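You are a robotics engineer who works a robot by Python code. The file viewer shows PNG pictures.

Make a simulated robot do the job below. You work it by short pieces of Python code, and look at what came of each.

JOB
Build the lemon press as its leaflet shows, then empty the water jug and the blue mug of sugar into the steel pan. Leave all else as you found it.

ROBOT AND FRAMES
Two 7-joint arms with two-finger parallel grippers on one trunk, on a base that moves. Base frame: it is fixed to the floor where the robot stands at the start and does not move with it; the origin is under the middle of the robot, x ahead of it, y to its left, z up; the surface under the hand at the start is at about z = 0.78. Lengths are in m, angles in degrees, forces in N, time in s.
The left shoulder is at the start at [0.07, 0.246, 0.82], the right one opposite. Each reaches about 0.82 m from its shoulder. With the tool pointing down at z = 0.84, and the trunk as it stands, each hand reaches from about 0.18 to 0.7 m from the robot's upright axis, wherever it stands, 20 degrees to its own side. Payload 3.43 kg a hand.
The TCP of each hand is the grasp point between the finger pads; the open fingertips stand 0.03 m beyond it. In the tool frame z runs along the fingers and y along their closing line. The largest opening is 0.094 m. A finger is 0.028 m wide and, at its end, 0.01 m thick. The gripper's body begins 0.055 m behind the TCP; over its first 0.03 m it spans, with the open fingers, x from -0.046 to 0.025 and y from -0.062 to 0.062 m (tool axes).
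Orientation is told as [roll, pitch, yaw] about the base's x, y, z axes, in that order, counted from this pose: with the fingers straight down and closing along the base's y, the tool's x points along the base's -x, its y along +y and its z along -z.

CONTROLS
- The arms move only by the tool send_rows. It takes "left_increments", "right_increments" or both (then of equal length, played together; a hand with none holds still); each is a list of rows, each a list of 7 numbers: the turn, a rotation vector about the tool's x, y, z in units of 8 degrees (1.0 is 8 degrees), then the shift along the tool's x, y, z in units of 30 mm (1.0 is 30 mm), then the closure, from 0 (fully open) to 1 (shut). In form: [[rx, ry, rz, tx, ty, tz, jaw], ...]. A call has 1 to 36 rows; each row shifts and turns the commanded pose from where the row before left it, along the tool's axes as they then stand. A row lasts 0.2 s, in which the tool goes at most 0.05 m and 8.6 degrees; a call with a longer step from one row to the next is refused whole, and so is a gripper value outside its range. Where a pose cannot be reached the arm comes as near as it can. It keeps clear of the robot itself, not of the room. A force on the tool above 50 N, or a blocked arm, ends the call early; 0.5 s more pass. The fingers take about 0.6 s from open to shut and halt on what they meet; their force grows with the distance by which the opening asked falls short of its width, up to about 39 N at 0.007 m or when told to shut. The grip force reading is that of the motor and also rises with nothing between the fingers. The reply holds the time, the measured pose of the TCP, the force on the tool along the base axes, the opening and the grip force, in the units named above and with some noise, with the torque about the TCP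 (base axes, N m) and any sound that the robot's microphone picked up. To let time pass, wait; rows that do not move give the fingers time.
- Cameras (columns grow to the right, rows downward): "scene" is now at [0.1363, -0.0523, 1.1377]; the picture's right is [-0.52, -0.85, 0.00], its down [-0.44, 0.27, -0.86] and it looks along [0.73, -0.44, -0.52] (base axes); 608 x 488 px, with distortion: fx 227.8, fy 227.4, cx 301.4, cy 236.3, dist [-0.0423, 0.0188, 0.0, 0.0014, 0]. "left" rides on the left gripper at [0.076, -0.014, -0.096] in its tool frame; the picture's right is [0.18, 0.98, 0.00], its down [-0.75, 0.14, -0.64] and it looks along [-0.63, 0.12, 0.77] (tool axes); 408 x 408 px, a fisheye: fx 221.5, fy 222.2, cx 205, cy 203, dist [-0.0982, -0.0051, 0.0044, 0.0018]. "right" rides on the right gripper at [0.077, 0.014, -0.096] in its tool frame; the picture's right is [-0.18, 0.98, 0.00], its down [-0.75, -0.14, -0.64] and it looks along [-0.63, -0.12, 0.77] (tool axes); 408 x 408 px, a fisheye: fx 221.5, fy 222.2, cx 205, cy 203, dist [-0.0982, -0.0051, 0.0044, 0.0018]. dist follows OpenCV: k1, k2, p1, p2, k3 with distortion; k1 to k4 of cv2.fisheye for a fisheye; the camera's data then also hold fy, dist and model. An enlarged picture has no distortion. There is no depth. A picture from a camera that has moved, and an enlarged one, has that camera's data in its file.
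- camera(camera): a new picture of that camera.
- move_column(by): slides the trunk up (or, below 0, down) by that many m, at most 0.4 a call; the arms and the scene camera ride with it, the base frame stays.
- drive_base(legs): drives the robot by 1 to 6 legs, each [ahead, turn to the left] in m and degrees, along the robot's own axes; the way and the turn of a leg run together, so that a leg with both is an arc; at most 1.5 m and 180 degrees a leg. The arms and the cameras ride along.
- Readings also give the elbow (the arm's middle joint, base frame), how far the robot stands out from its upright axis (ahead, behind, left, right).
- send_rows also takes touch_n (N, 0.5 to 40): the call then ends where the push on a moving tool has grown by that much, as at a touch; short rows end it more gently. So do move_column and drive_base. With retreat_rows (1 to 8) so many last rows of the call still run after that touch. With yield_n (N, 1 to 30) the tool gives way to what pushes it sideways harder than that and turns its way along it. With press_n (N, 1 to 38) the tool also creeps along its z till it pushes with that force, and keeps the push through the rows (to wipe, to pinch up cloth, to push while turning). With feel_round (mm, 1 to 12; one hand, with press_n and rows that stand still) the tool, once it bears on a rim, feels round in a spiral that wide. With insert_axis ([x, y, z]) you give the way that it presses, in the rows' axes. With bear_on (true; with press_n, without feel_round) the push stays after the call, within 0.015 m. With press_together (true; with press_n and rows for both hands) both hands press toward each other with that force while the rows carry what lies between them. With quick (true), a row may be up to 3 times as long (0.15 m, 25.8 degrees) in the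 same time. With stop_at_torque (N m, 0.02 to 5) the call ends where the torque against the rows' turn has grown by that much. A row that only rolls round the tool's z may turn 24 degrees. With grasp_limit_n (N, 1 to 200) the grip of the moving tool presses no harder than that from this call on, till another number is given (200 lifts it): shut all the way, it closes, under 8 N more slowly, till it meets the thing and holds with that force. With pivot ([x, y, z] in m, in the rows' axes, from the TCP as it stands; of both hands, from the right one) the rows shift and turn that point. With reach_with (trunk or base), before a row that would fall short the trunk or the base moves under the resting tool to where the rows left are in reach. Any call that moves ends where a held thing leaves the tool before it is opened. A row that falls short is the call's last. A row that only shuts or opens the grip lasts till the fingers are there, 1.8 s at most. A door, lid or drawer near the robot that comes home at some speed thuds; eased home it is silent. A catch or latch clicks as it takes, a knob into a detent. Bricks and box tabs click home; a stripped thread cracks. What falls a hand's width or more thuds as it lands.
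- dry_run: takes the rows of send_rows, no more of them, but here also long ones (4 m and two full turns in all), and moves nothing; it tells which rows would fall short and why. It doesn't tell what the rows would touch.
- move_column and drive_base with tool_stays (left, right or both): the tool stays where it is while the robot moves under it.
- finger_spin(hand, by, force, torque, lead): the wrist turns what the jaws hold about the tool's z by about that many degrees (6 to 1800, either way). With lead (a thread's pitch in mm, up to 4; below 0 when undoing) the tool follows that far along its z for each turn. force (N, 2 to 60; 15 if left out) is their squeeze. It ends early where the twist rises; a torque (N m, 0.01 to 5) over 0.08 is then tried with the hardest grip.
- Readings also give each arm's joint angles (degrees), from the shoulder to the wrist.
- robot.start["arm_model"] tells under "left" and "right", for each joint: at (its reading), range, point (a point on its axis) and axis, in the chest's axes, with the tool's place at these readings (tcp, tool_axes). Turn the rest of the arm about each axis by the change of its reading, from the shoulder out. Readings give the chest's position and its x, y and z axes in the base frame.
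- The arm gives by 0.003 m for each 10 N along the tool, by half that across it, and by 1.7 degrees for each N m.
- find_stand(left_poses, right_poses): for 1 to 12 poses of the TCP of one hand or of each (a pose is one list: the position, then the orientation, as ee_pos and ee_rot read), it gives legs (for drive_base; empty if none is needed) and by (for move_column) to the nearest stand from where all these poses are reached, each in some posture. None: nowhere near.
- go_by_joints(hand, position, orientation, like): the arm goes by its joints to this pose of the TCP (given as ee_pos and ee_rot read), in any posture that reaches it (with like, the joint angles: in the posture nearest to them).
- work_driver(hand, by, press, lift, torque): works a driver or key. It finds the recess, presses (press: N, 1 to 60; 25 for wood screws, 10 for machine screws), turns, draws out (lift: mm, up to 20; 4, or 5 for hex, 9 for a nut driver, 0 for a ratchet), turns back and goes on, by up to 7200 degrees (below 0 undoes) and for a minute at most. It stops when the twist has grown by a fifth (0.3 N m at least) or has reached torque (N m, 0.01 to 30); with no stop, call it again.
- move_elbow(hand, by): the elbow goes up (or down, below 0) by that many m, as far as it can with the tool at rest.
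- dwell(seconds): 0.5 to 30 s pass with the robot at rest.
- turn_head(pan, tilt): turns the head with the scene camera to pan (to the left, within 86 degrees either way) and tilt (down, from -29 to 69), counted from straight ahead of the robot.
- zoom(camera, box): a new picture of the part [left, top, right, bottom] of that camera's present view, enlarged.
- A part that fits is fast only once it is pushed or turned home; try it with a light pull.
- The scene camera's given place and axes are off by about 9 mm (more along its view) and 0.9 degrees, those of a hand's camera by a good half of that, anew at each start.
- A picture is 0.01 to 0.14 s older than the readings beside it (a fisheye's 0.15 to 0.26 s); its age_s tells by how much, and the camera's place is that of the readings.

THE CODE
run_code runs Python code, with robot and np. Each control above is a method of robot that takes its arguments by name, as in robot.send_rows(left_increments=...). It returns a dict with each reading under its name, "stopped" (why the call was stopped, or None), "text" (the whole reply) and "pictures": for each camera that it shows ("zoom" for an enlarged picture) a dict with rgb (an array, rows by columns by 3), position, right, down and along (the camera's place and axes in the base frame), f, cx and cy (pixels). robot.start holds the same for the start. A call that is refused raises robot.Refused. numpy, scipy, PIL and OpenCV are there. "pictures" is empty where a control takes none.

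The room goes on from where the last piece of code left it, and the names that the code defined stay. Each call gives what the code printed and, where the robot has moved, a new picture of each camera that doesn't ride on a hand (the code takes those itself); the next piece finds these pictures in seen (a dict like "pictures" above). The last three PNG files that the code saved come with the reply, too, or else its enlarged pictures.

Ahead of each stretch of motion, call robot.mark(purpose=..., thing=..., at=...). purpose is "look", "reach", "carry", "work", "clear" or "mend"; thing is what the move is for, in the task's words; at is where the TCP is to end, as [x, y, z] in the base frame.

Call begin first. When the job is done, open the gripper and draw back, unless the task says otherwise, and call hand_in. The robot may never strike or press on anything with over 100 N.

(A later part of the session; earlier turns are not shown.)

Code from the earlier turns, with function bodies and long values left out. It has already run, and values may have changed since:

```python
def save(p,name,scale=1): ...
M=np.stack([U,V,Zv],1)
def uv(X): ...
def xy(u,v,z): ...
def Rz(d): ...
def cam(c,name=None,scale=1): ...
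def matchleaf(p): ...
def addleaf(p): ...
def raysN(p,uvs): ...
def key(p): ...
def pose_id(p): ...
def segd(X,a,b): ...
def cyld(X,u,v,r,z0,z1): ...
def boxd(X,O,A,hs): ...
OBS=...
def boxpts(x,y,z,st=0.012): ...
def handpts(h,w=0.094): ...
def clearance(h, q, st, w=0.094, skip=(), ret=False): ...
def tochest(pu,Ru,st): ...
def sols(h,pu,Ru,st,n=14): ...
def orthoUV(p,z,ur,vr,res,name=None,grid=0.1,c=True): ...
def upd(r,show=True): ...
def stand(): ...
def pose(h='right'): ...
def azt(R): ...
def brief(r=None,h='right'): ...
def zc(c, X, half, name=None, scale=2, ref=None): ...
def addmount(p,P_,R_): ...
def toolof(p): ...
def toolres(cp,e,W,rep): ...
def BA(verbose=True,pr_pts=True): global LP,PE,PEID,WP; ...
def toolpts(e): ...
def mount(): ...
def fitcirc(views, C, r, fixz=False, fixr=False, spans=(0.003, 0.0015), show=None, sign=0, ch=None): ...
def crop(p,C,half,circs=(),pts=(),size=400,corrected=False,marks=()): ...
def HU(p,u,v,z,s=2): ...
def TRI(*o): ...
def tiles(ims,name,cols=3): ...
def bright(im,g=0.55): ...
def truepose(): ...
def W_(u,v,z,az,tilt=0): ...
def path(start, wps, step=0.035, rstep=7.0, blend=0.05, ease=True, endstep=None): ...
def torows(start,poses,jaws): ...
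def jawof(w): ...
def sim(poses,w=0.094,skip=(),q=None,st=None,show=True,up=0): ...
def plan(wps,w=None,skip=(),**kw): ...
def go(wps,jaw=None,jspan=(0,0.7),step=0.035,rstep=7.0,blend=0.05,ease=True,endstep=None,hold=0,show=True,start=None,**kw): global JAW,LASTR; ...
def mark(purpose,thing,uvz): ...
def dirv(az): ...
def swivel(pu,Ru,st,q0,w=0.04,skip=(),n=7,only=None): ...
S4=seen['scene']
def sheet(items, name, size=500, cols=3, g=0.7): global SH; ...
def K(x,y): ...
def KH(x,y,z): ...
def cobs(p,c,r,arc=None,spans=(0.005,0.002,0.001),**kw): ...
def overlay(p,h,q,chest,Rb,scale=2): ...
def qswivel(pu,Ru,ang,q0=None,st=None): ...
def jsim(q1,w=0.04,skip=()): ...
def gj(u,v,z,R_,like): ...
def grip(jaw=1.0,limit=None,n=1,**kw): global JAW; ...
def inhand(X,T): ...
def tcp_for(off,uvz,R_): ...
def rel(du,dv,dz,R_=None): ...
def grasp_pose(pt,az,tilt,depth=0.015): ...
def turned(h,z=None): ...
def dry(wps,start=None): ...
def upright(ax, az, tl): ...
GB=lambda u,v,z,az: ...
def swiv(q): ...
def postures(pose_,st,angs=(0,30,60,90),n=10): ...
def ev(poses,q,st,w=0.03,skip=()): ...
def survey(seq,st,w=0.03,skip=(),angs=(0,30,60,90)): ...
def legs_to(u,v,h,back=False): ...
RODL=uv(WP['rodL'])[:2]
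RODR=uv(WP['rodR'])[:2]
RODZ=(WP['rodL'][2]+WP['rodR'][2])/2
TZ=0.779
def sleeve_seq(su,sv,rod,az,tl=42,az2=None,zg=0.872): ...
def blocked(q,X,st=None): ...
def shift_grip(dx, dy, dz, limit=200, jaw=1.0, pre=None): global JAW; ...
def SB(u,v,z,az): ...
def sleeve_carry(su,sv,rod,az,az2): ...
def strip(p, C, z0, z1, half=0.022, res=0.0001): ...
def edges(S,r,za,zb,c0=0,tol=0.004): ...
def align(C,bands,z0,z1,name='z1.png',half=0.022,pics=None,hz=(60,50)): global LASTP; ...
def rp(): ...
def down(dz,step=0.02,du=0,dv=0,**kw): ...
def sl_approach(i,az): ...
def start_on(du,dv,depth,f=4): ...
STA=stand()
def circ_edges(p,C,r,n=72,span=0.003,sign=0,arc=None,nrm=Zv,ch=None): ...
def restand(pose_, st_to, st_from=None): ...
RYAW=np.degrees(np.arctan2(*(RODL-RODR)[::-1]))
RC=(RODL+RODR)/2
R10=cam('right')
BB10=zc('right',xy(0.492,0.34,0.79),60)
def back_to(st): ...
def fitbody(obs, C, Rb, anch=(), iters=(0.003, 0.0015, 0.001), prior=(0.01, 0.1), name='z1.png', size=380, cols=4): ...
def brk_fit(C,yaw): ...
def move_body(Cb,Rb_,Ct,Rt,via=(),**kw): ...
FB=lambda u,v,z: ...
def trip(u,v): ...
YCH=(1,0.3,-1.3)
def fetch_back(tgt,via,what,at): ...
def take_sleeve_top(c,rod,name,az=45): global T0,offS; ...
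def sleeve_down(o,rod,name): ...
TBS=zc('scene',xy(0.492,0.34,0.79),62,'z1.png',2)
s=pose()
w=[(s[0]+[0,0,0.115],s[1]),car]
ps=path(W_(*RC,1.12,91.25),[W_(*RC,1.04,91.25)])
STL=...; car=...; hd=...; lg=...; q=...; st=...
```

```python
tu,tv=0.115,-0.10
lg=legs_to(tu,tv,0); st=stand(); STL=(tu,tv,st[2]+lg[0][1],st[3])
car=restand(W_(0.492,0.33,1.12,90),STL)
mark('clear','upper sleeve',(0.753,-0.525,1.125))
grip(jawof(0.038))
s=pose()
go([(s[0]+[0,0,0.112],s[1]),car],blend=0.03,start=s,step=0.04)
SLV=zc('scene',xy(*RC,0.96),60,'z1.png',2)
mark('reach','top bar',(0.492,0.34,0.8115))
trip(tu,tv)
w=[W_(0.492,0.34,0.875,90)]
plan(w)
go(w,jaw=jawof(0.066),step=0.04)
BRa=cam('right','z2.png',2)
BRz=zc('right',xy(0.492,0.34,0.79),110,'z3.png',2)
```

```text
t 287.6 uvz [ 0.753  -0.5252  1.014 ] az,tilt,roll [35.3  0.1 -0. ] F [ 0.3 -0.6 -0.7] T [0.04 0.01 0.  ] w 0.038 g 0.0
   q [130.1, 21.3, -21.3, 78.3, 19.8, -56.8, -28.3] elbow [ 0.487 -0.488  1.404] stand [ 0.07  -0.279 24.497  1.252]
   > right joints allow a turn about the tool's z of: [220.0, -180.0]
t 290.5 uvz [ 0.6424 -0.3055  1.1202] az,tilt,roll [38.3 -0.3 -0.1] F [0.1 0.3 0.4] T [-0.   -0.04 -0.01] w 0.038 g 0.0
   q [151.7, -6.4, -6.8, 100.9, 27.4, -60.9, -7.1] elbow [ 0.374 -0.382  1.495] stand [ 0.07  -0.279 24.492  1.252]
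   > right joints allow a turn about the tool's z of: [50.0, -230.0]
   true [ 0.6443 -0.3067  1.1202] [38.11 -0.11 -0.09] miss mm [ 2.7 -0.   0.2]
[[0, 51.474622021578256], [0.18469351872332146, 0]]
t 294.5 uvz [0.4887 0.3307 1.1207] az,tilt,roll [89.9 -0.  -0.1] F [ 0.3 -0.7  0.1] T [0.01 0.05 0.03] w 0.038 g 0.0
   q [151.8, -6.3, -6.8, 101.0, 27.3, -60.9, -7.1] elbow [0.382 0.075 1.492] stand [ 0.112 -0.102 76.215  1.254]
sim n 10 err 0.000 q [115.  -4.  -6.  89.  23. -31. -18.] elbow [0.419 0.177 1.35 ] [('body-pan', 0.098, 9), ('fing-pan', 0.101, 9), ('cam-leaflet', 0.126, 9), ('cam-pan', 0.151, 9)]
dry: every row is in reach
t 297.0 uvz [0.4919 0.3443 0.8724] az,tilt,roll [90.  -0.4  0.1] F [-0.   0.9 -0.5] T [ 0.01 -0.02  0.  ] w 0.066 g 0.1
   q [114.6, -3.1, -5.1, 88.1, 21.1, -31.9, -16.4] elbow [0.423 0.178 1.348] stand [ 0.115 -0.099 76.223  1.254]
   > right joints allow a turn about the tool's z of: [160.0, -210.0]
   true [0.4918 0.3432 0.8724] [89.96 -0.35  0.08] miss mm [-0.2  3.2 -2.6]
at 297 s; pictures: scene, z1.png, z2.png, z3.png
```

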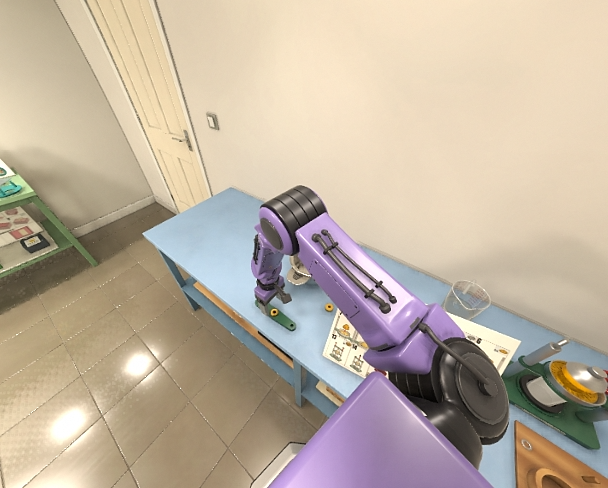

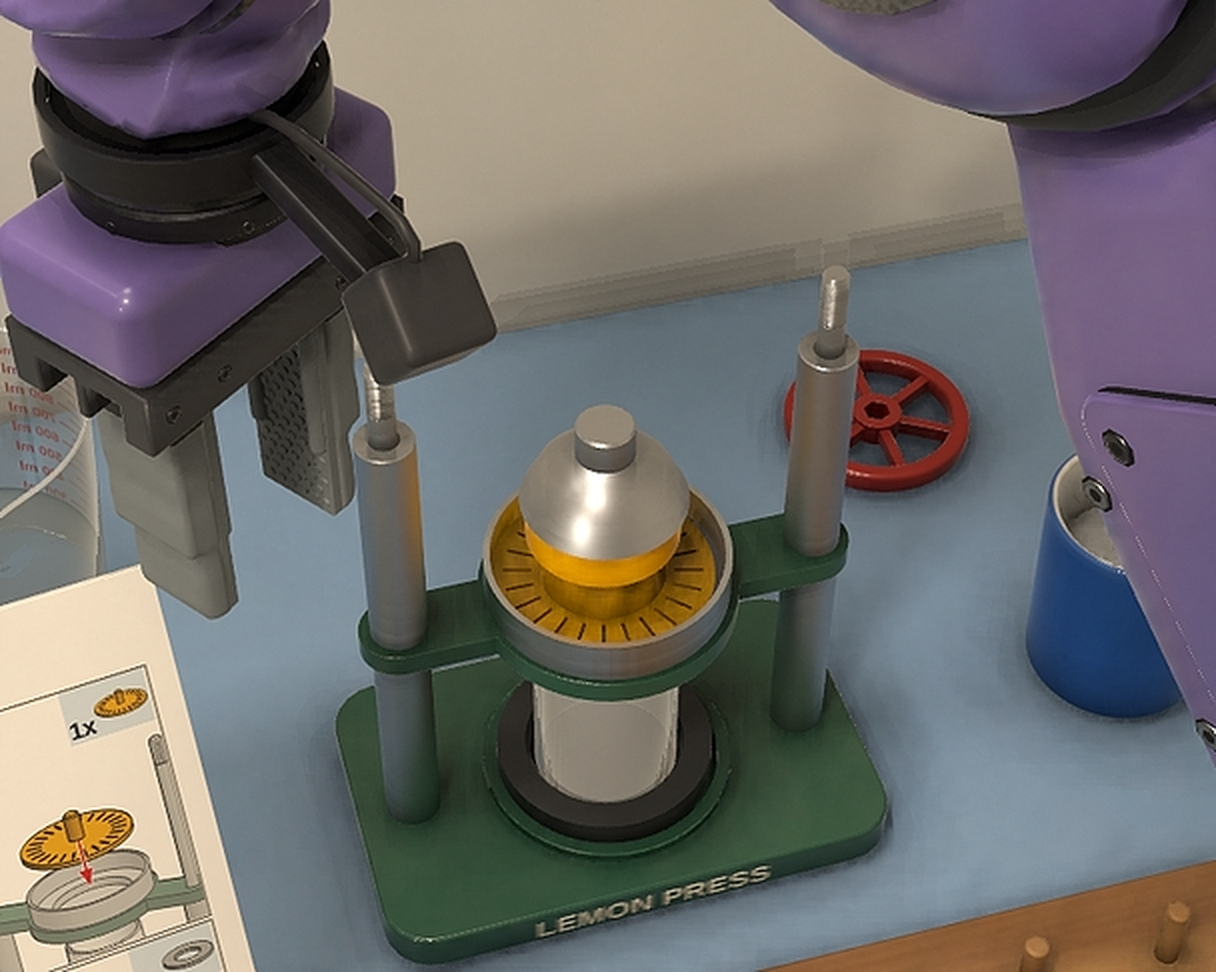

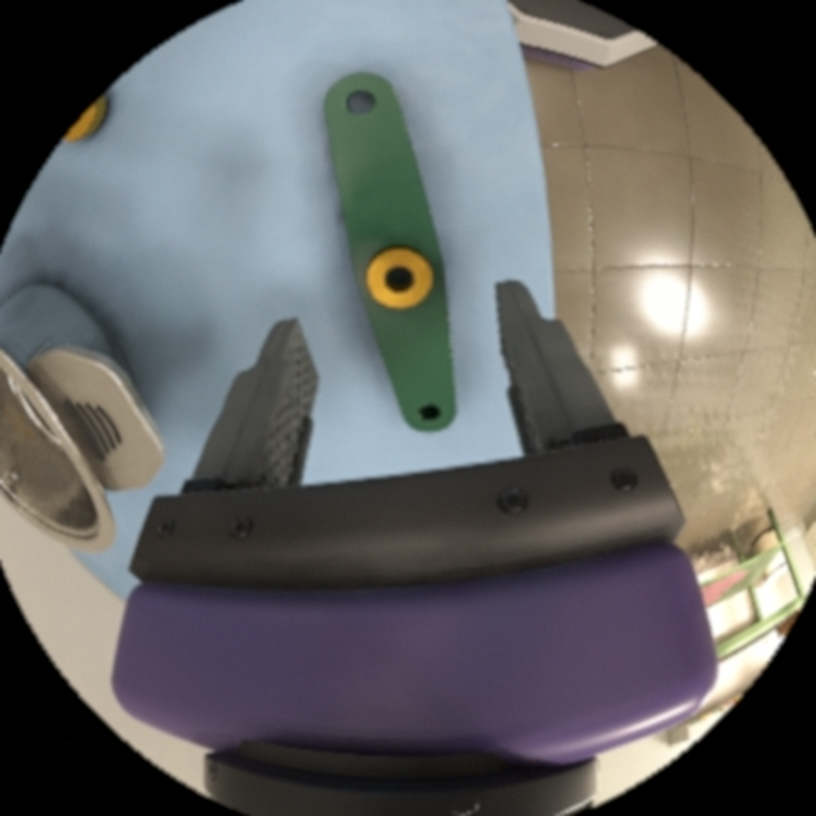

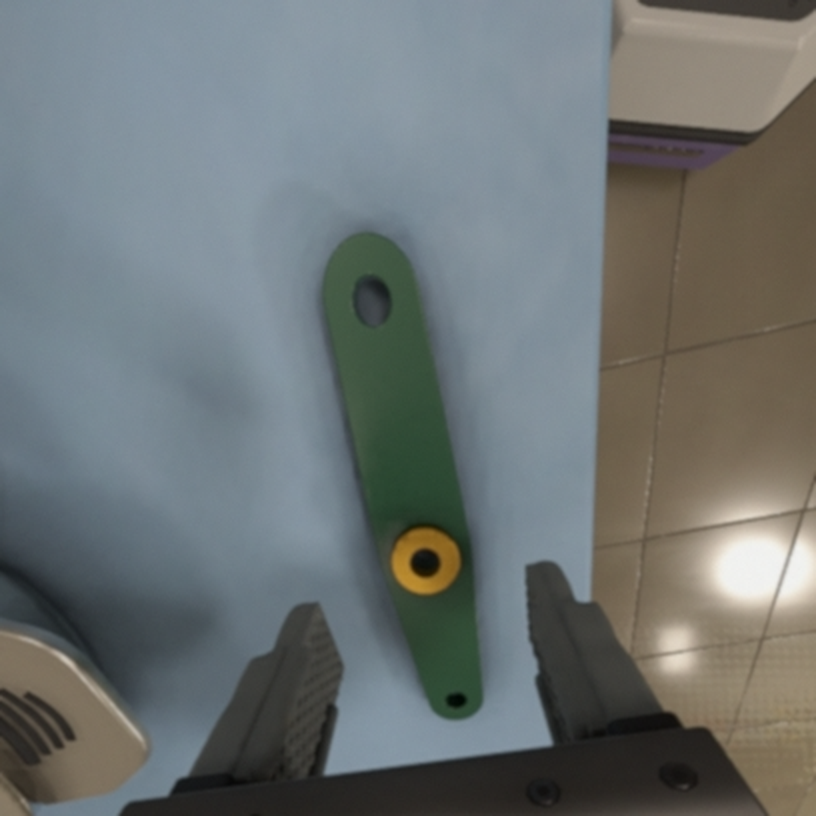

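```python
hR=zc('right',xy(0.492,0.259,0.789),40); hB=zc('right',xy(0.492,0.341,0.797),36); hL=zc('right',xy(0.492,0.423,0.789),34); sB=zc('scene',xy(0.492,0.32,0.79),40)
NA13=zc('scene',xy(0.6367,0.19,0.79),38); NA13r=zc('right',xy(0.6367,0.19,0.79),40)
cB,rB=fitcirc([hB,sB,TBS,BB10],(0.492,0.341,0.797),0.014,ch=YCH)
cR,r1=fitcirc([hR,sB,TBS],(0.492,0.259,0.79),0.006)
cL,r2=fitcirc([hL,TBS],(0.4915,0.423,0.79),0.006)
print(np.linalg.norm(cR-cL))
sheet([(hR,cR,0.02,[(*cR,r1)]),(hB,cB,0.025,[(*cB,rB)]),(hL,cL,0.02,[(*cL,r2)]),(sB,cB,0.1,[(*cR,r1),(*cB,rB),(*cL,r2)]),(NA13,(0.6367,0.19,0.79),0.03,[(0.6367,0.19,0.792,0.016)]),(NA13r,(0.6367,0.19,0.79),0.03)],'z1.png')
```

```text
circle [0.4919 0.3402 0.7991] dia 0.0279 n [72, 72, 70, 50] med mm 0.32 inl 0.66
circle [0.4923 0.2585 0.7911] dia 0.0122 n [72, 72, 71] med mm 0.23 inl 0.66
circle [0.492  0.4252 0.7883] dia 0.0119 n [72, 72] med mm 0.21 inl 0.90
0.16674749061380897
at 297 s; pictures: z1.png
```

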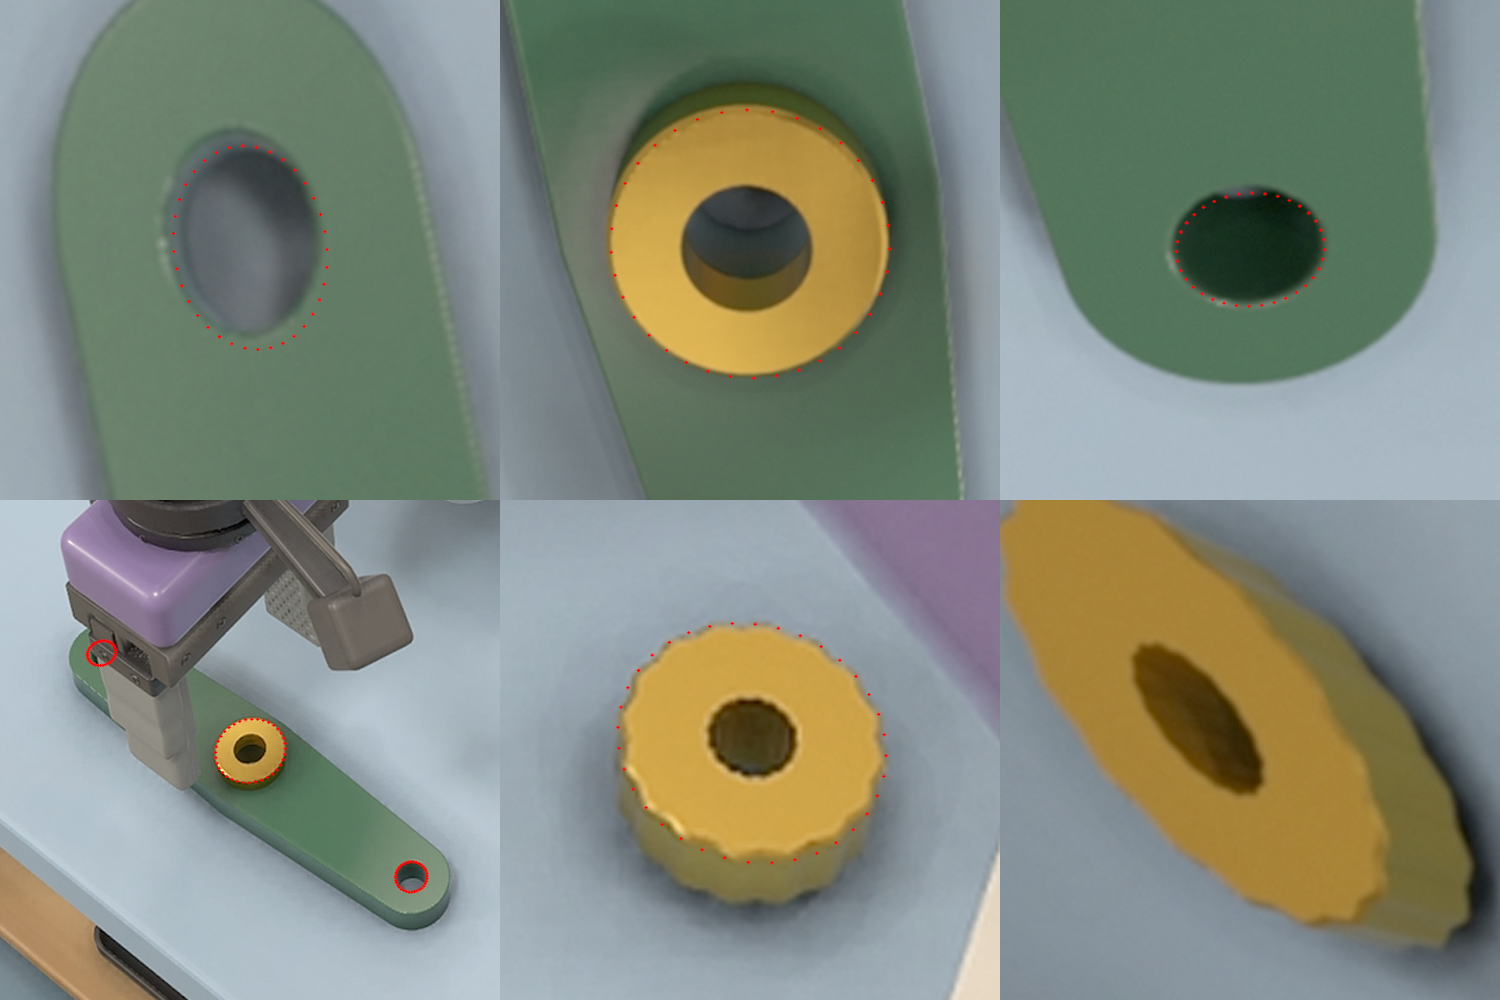

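```python
go([W_(0.4922,0.3403,0.8120,90.1)],jaw=jawof(0.056),step=0.02,endstep=0.004,hold=1)
hB=zc('right',xy(0.492,0.340,0.799),45); hL=zc('right',xy(0.492,0.423,0.79),34); sB=zc('scene',xy(0.492,0.32,0.80),40)
cB2,rB=fitcirc([hB],(0.492,0.3403,0.799),0.014,ch=YCH,fixr=True)
T=truepose(); print(inhand(xy(*cB2),T))
cam('right','z2.png',2); save(sB,'z1.png',2)
```

```text
t 299.0 uvz [0.4912 0.3411 0.8125] az,tilt,roll [90.3  0.1  0.2] F [ 0.1 -0.2  0.1] T [-0.03  0.01  0.  ] w 0.0557 g 0.0
   q [104.7, -2.1, -4.6, 81.4, 19.7, -27.5, -18.0] elbow [0.43  0.191 1.296] stand [ 0.115 -0.099 76.223  1.254]
   > right joints allow a turn about the tool's z of: [210.0, -210.0]
   true [0.4933 0.3415 0.8139] [90.36  0.13  0.11] miss mm [1.1 1.2 1.9]
circle [0.4934 0.3405 0.8001] dia 0.0280 n [72] med mm 0.04 inl 1.00
[ 0.001  -0.0001  0.0138]
at 299 s; pictures: scene, z2.png, z1.png
```

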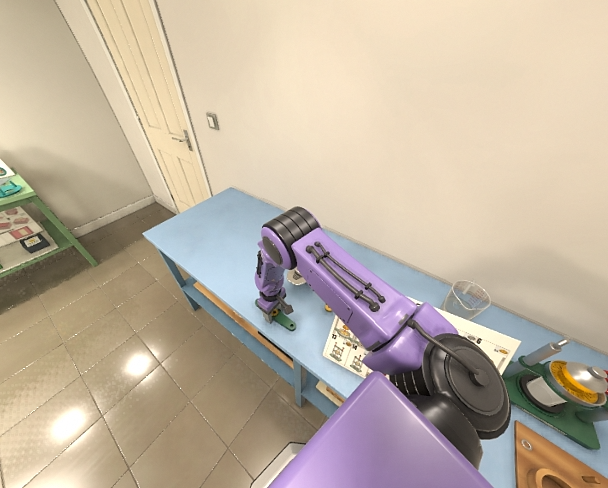

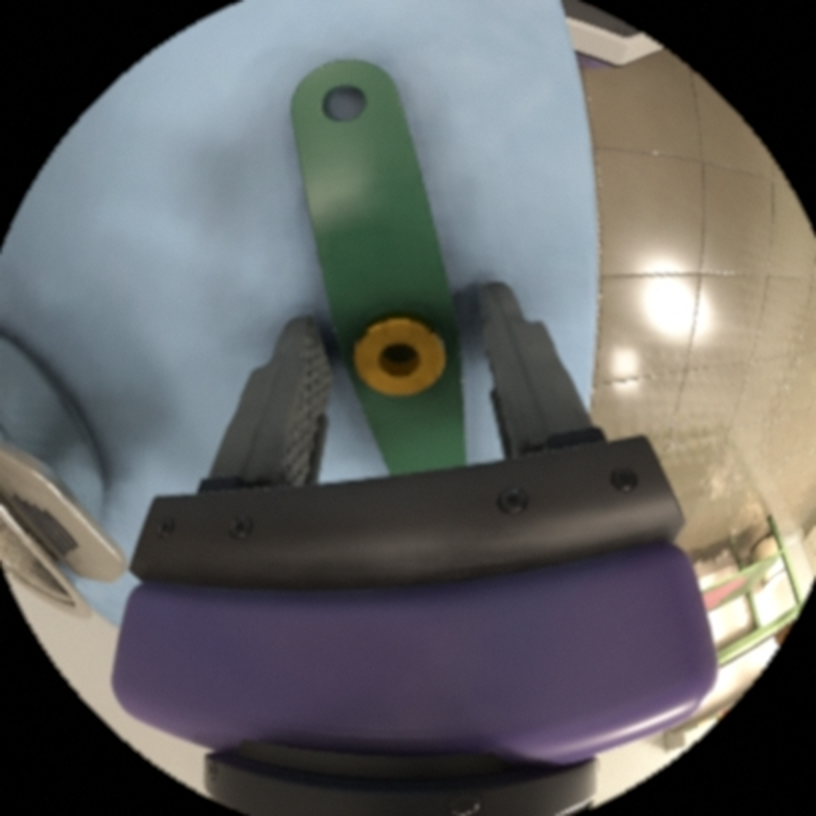

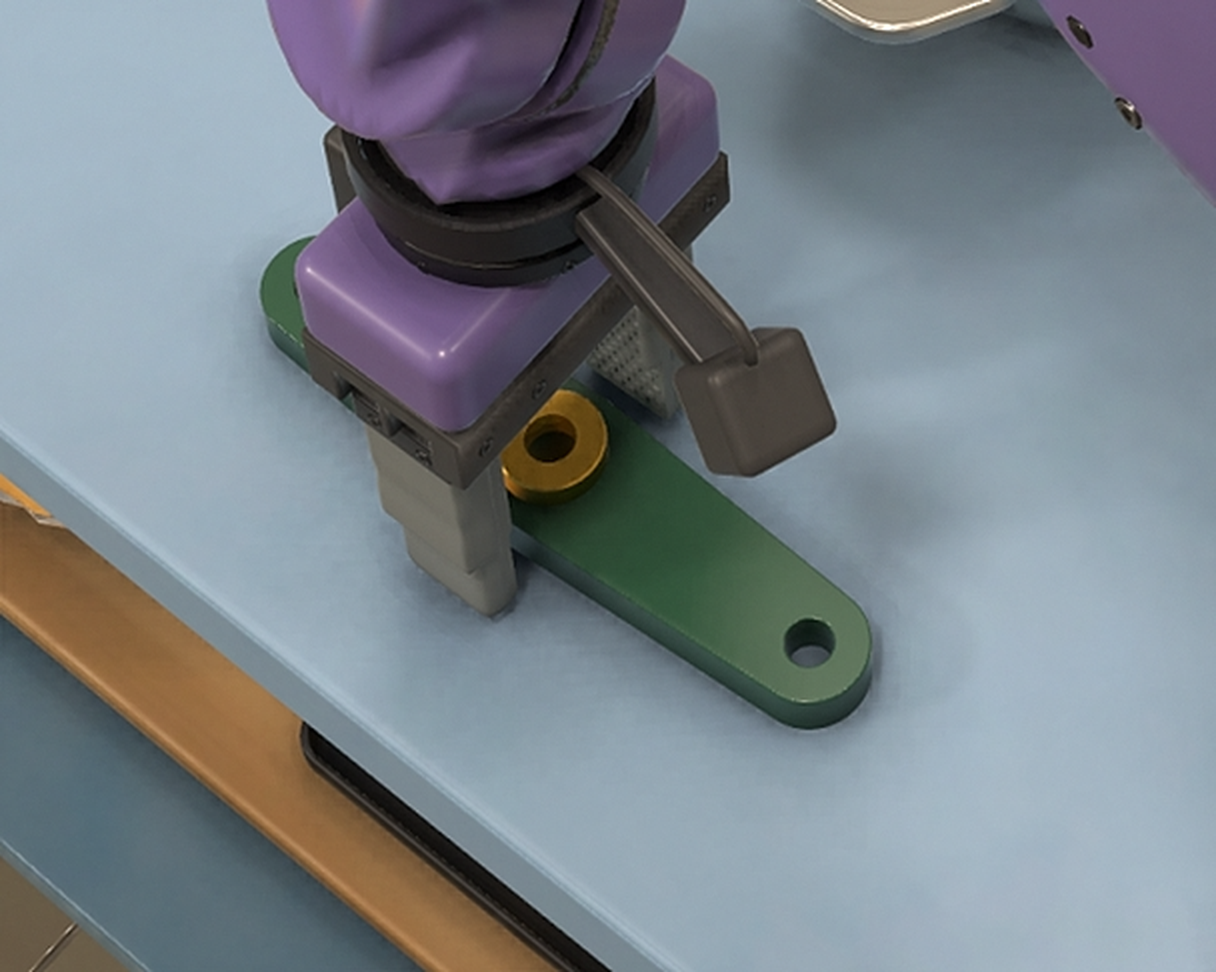

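```python
shift_grip(0.001,0,0.0015,limit=200)
mark('carry','top bar',(*RC,1.036))
tgt=W_(RC[0],RC[1],1.13,91.25)
car=restand(tgt,STA); print(uv(car[0]),azt(car[1]))
s=pose()
hR=zc('right',xy(0.492,0.259,0.791),40); hB=zc('right',xy(0.492,0.340,0.799),45)
T=truepose()
a,_=fitcirc([hB],(0.492,0.3403,0.799),0.014,ch=YCH,fixr=True); print(inhand(xy(*a),T))
b,_=fitcirc([hR],(0.492,0.2585,0.791),0.006,fixr=True); print(inhand(xy(*b),T))
```

```text
t 300.0 uvz [0.4916 0.3394 0.8122] az,tilt,roll [90.3  0.1  0.1] F [ 0.1 -0.7  0. ] T [ 0.06 -0.03 -0.02] w 0.0397 g 39.6
   q [104.5, -2.0, -4.6, 81.6, 19.6, -27.0, -18.3] elbow [0.431 0.19  1.297] stand [ 0.115 -0.099 76.223  1.254]
   > right joints allow a turn about the tool's z of: [210.0, -210.0]
[0.6653 0.3356 1.13  ] [143.1307   0.       0.    ]
circle [0.4923 0.3402 0.7991] dia 0.0280 n [72] med mm 0.03 inl 1.00
[-0.0008  0.0002  0.0121]
circle [0.4925 0.2583 0.7937] dia 0.0120 n [70] med mm 0.09 inl 0.87
[0.0812 0.0005 0.0174]
at 300 s; pictures: scene, 824_zoom.png, 826_zoom.png
```

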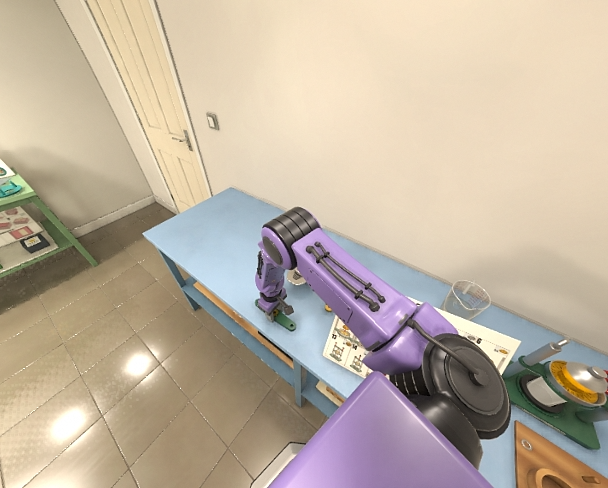

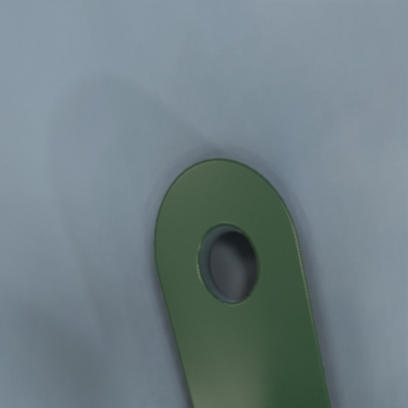

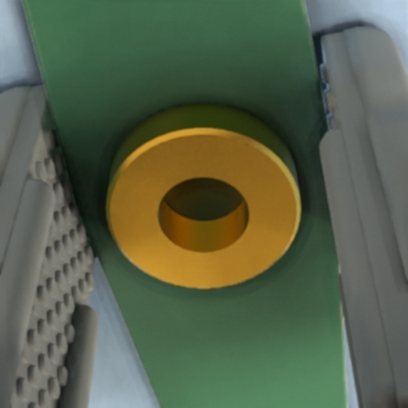

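```python
s=pose()
fetch_back(tgt,[(s[0]+[0,0,0.13],s[1])],'top bar',(*RC,1.036))
T=truepose(); print(uv(T[0]),azt(T[1]))
Cb=T[0]+T[1]@np.array([-0.0008,0.0002,0.0121])
hB=zc('right',Cb,45); a,_=fitcirc([hB],uv(Cb),0.014,ch=YCH,fixr=True); print(inhand(xy(*a),T))
cam('right','z2.png',2); zc('scene',xy(*RC,1.07),60,'z1.png',2)
```

```text
car [0.6653 0.3356 1.13  ] [143.1307   0.       0.    ]
sim n 14 err 0.000 q [143.  22.  -7.  79.   6. -73. -59.] elbow [0.522 0.062 1.451] [('body-pan', 0.075, 0), ('fing-pan', 0.098, 0), ('body-table', 0.102, 0), ('cam-leaflet', 0.113, 0)]
dry: every row is in reach
[[-0.18517767144016042, 0], [0, -51.88071685164593]]
t 307.2 uvz [ 0.7525 -0.4408  1.1287] az,tilt,roll [90.9  0.1  0. ] F [ 0.1  0.5 -2.6] T [0.01 0.   0.01] w 0.0397 g 38.9
   q [143.3, 20.3, -9.0, 78.5, 8.6, -72.9, -60.3] elbow [ 0.448 -0.49   1.453] stand [ 0.071 -0.278 24.348  1.252]
[ 0.7531 -0.4417  1.1301] [90.8204  0.2306  0.0507]
circle [ 0.7531 -0.4406  1.1175] dia 0.0280 n [72] med mm 0.08 inl 0.93
[-0.001  -0.      0.0126]
at 307 s; pictures: scene, z2.png, z1.png
```

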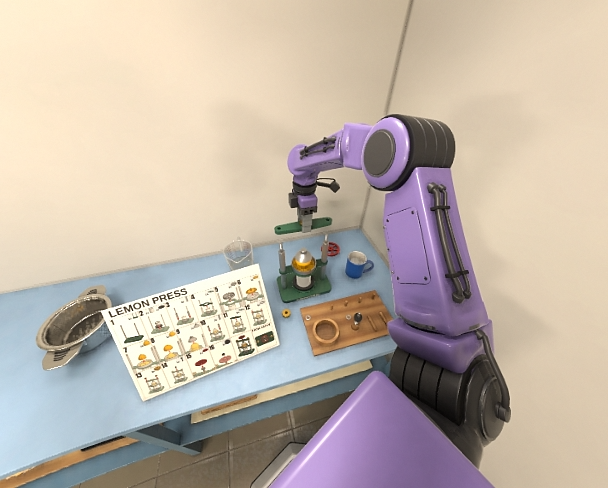

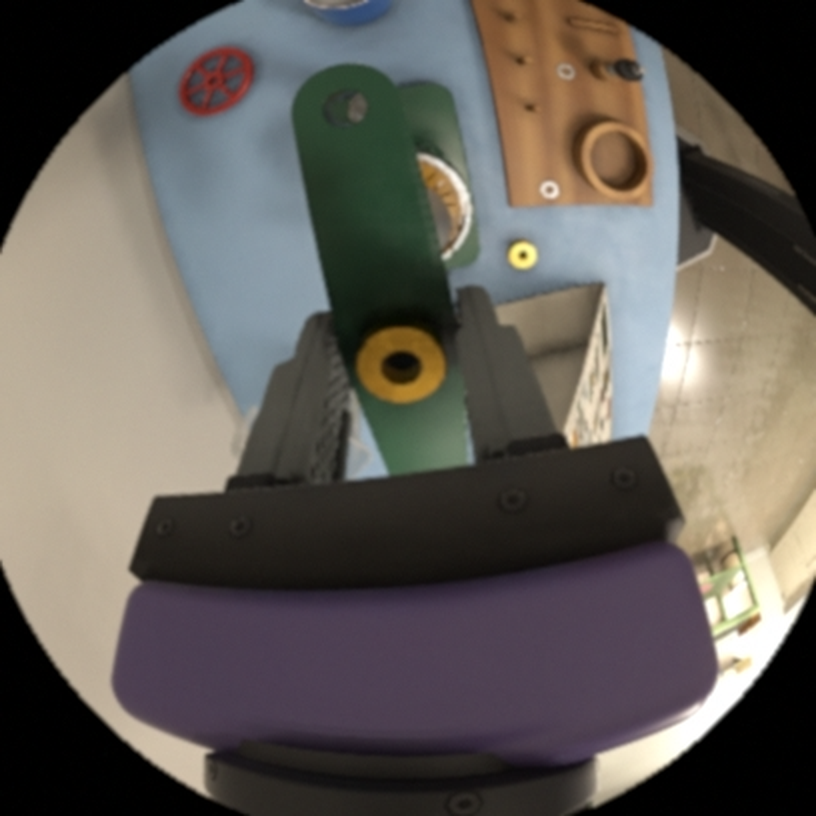

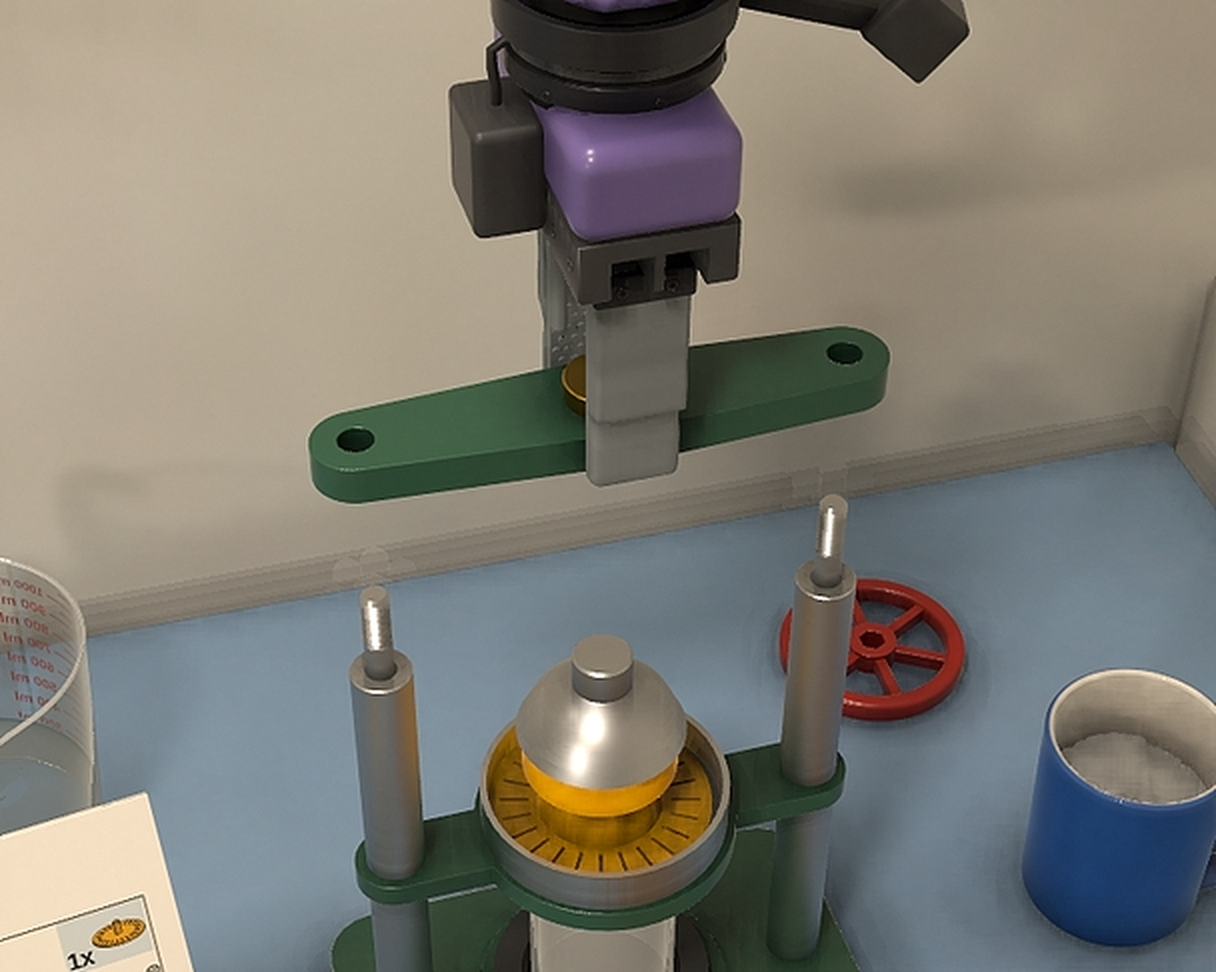

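```python
def bar_fit(C,yaw,rodr=True):
    Rb=M@Rz(yaw); Cw=xy(*C); hR=Cw-0.082*Rb[:,0]
    hRp=zc('right',hR,40); bush=zc('right',Cw+[0,0,0.008],45); sA=zc('scene',(Cw+xy(*RC,RODZ))/2,46)
    k={}
    obs=[(sA,(0.082,0,0),0.006,None,k),(sA,(-0.082,0,0),0.006,None,k),(sA,(0.082,0,0),0.015,[(5,120)],k),(sA,(-0.082,0,0),0.015,[(240,350)],k),(hRp,(-0.082,0,0),0.006,None,k),(hRp,(-0.082,0,0),0.015,[(185,355)],k),(bush,(0,0,0.008),0.014,None,dict(ch=YCH))]
    an=[(sA,(*RODL,RODZ),0.004),(sA,(*RODR,RODZ),0.004)]+([(hRp,(*RODR,RODZ),0.004)] if rodr else [])
    return fitbody(obs,C,Rb,an,cols=5,size=320)
Cb,Rb_,x=bar_fit(uv(T[0]+T[1]@np.array([-0.001,0,0.0205])),91.0,rodr=False)
```

```text
body [ 0.752  -0.4425  1.11  ] normal lean deg (u,v) [1.14 0.09] yaw 90.7 cam shifts [-0.9 -1.5 -0. ] [0.2 0.2 0. ] sd [0.5 0.4 0.5] [0.2  0.42 0.12]
at 307 s; pictures: z1.png
```

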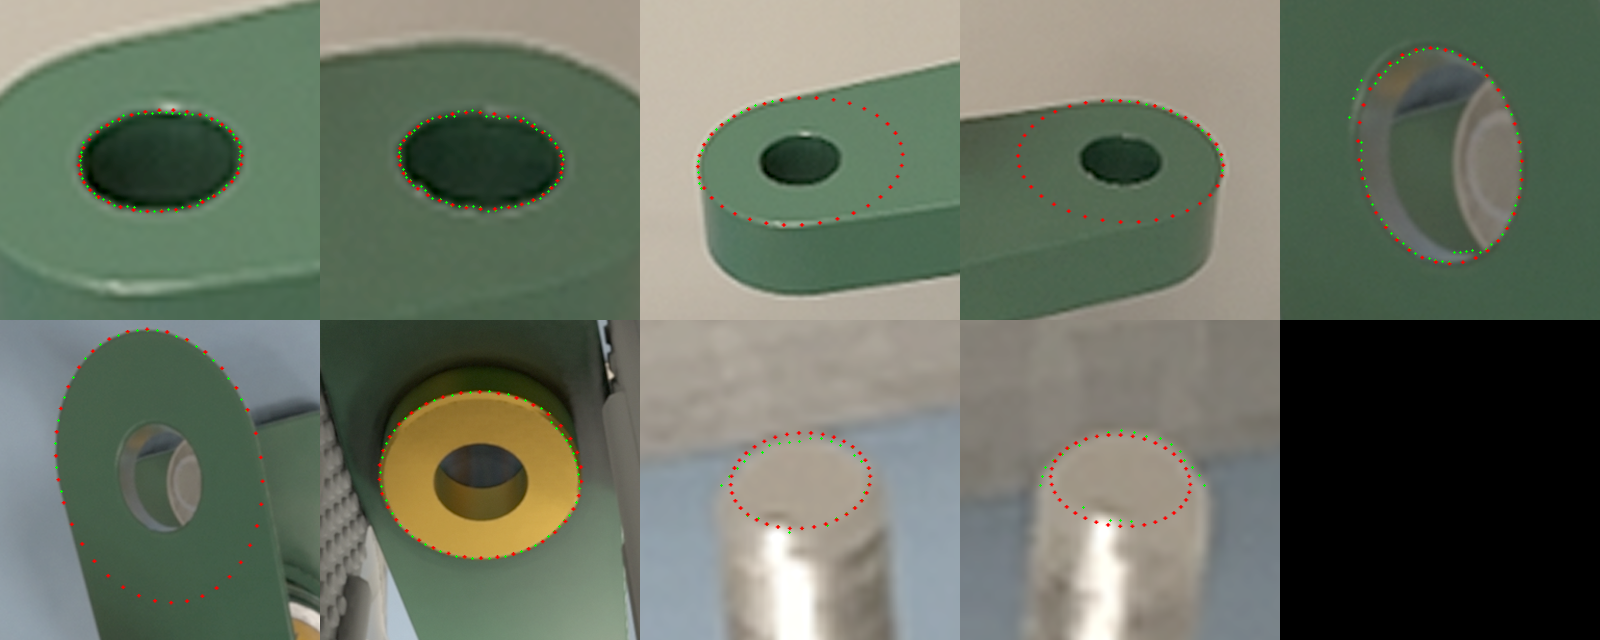

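```python
Rb0=M@Rz(90.7)
move_body(Cb,Rb0,xy(*RC,1.0605),M@Rz(RYAW),step=0.015,endstep=0.004,hold=1)
Cb,Rb_,x=bar_fit((*RC,1.0605),RYAW,rodr=False)
hRp=zc('right',xy(*RODR,1.05),34); sA=zc('scene',xy(*RC,1.05),46,'z3.png',2)
sheet([(hRp,(*RODR,1.05),0.012,[(*RODR,RODZ,0.005),(*RODR,RODZ,0.00375)])],'z2.png',size=700,cols=1,g=0.6)
```

```text
t 309.6 uvz [ 0.7525 -0.4441  1.0798] az,tilt,roll [91.4  0.2  0.2] F [-0.4 -0.7 -2.4] T [0.02 0.02 0.02] w 0.0397 g 39.4
   q [138.5, 21.5, -8.5, 79.9, 5.8, -65.5, -63.3] elbow [ 0.463 -0.495  1.438] stand [ 0.071 -0.277 24.382  1.252]
   > right joints allow a turn about the tool's z of: [260.0, -140.0]
   true [ 0.7531 -0.4461  1.0798] [91.45  0.21  0.15] miss mm [ 0.1 -3.6  0.7]
body [ 0.752  -0.4446  1.0601] normal lean deg (u,v) [ 1.16 -0.06] yaw 91.38 cam shifts [-0.8  0.9  0.3] [ 0.2 -0.   0.1] sd [0.5 0.4 0.5] [0.23 0.46 0.13]
at 310 s; pictures: scene, z1.png, z3.png, z2.png
```

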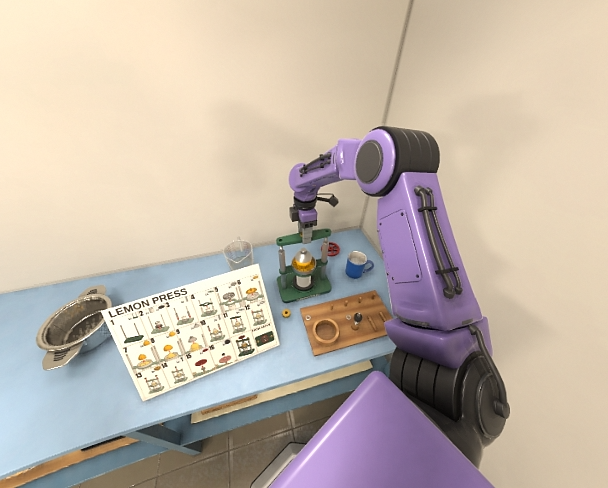

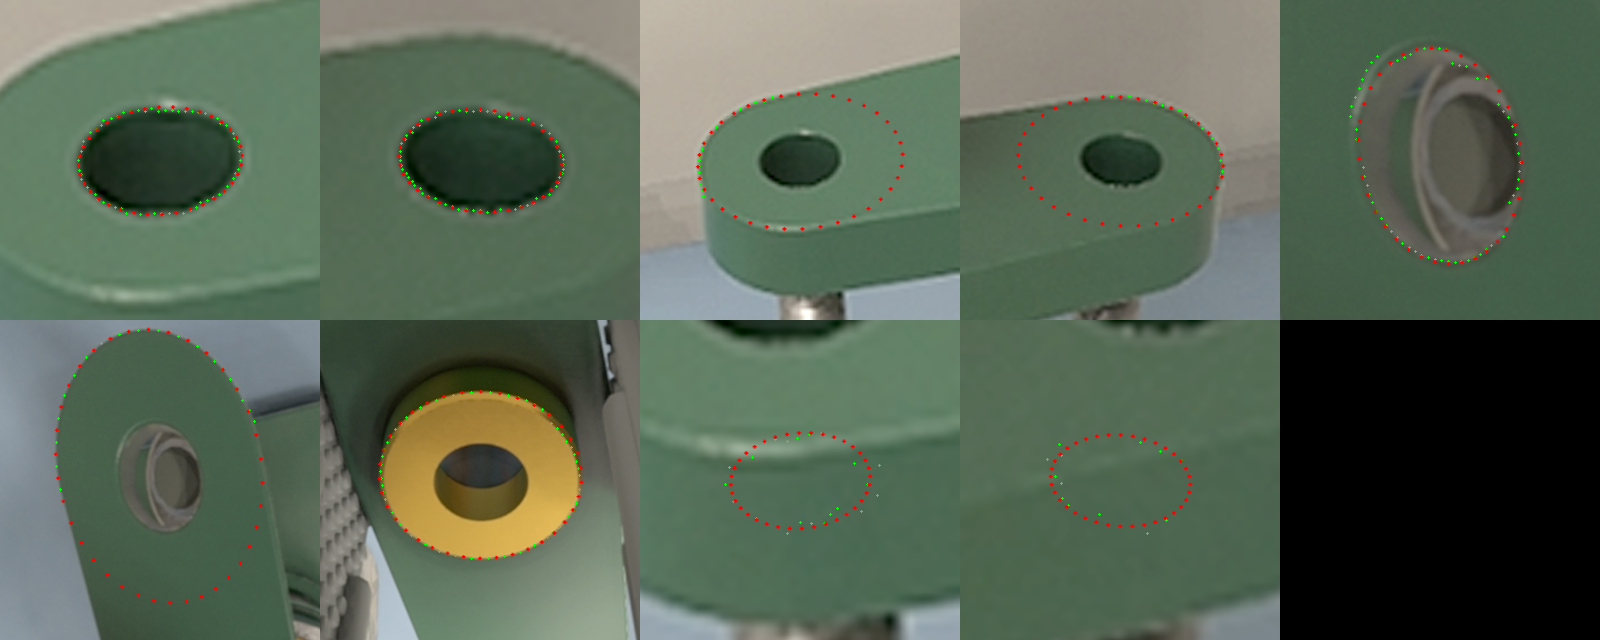

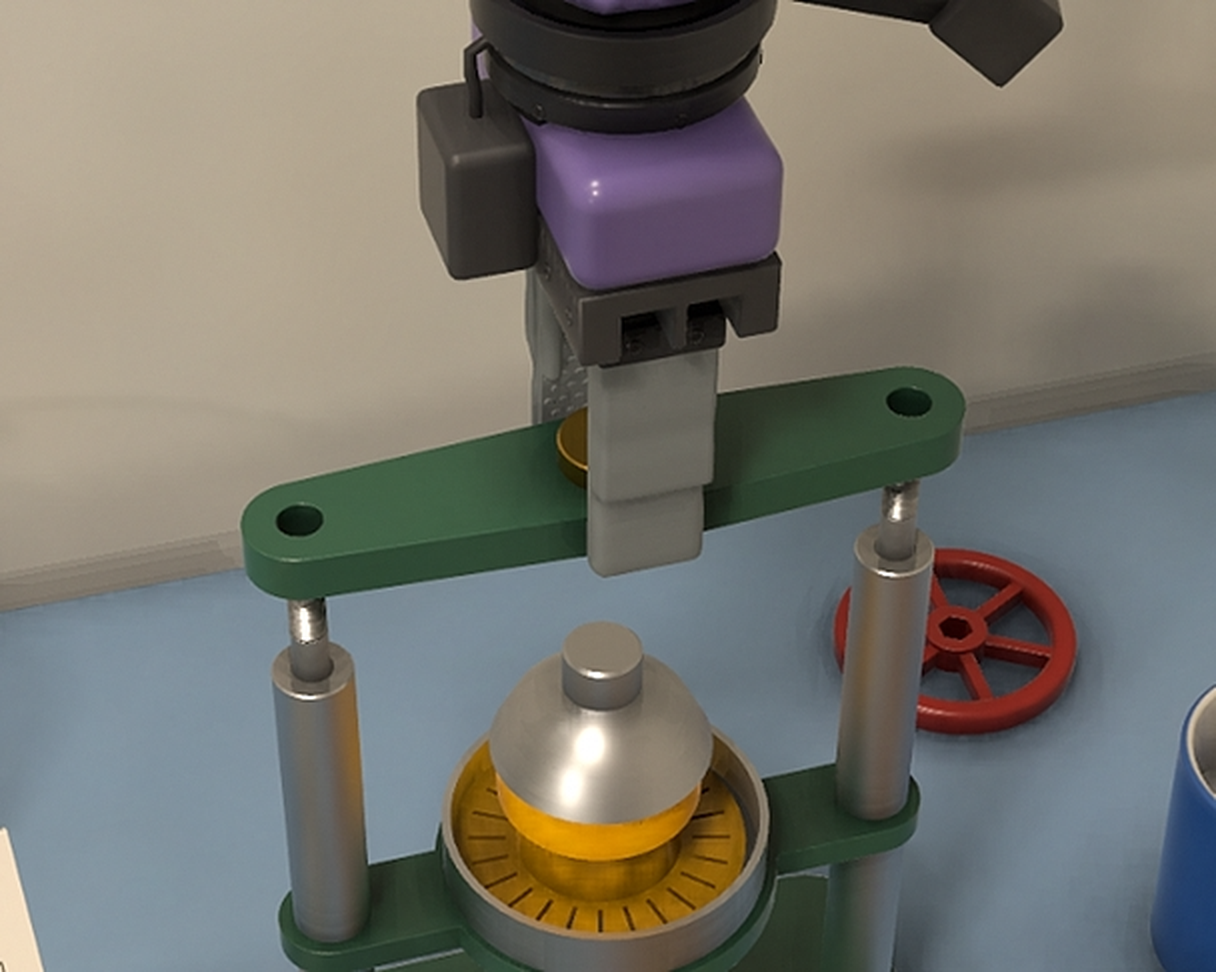

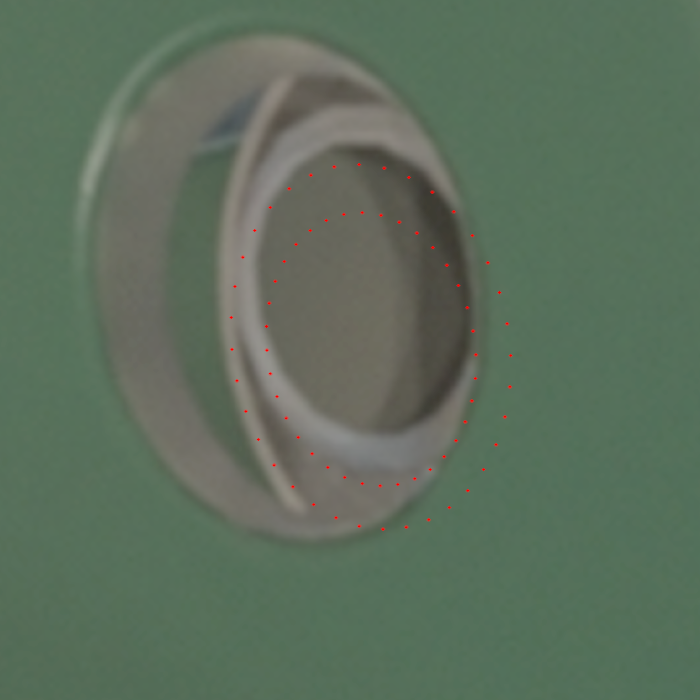

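```python
rod=KH(365,290,RODZ); hole=uv(Cb-0.082*Rb_[:,0]-x[6:9]); print(rod,hole,(rod-hole)[:2]*1e3)
d=(rod-hole)[:2]
assert np.linalg.norm(d)<0.002
r=start_on(d[0]*0.7,d[1]*0.7,0.014,f=3)
zc('scene',xy(*RC,1.04),46,'z3.png',2)
```

```text
[ 0.754  -0.5279  1.0435] [ 0.7548 -0.5274  1.0597] [-0.8047 -0.4648]
t 311.0 uvz [ 0.7531 -0.4443  1.0653] az,tilt,roll [91.4  0.2  0.2] F [-0.7 -0.1 -3.2] T [-0.01  0.03 -0.01] w 0.0397 g 38.3
   q [137.2, 21.8, -8.3, 80.1, 5.2, -63.6, -63.9] elbow [ 0.466 -0.493  1.43 ] stand [ 0.071 -0.278 24.382  1.252]
   > right joints allow a turn about the tool's z of: [260.0, -140.0]
   true [ 0.7518 -0.4456  1.0662] [91.38  0.15  0.24] miss mm [-0.2 -1.2  0.4]
at 311 s; pictures: scene, z3.png
```

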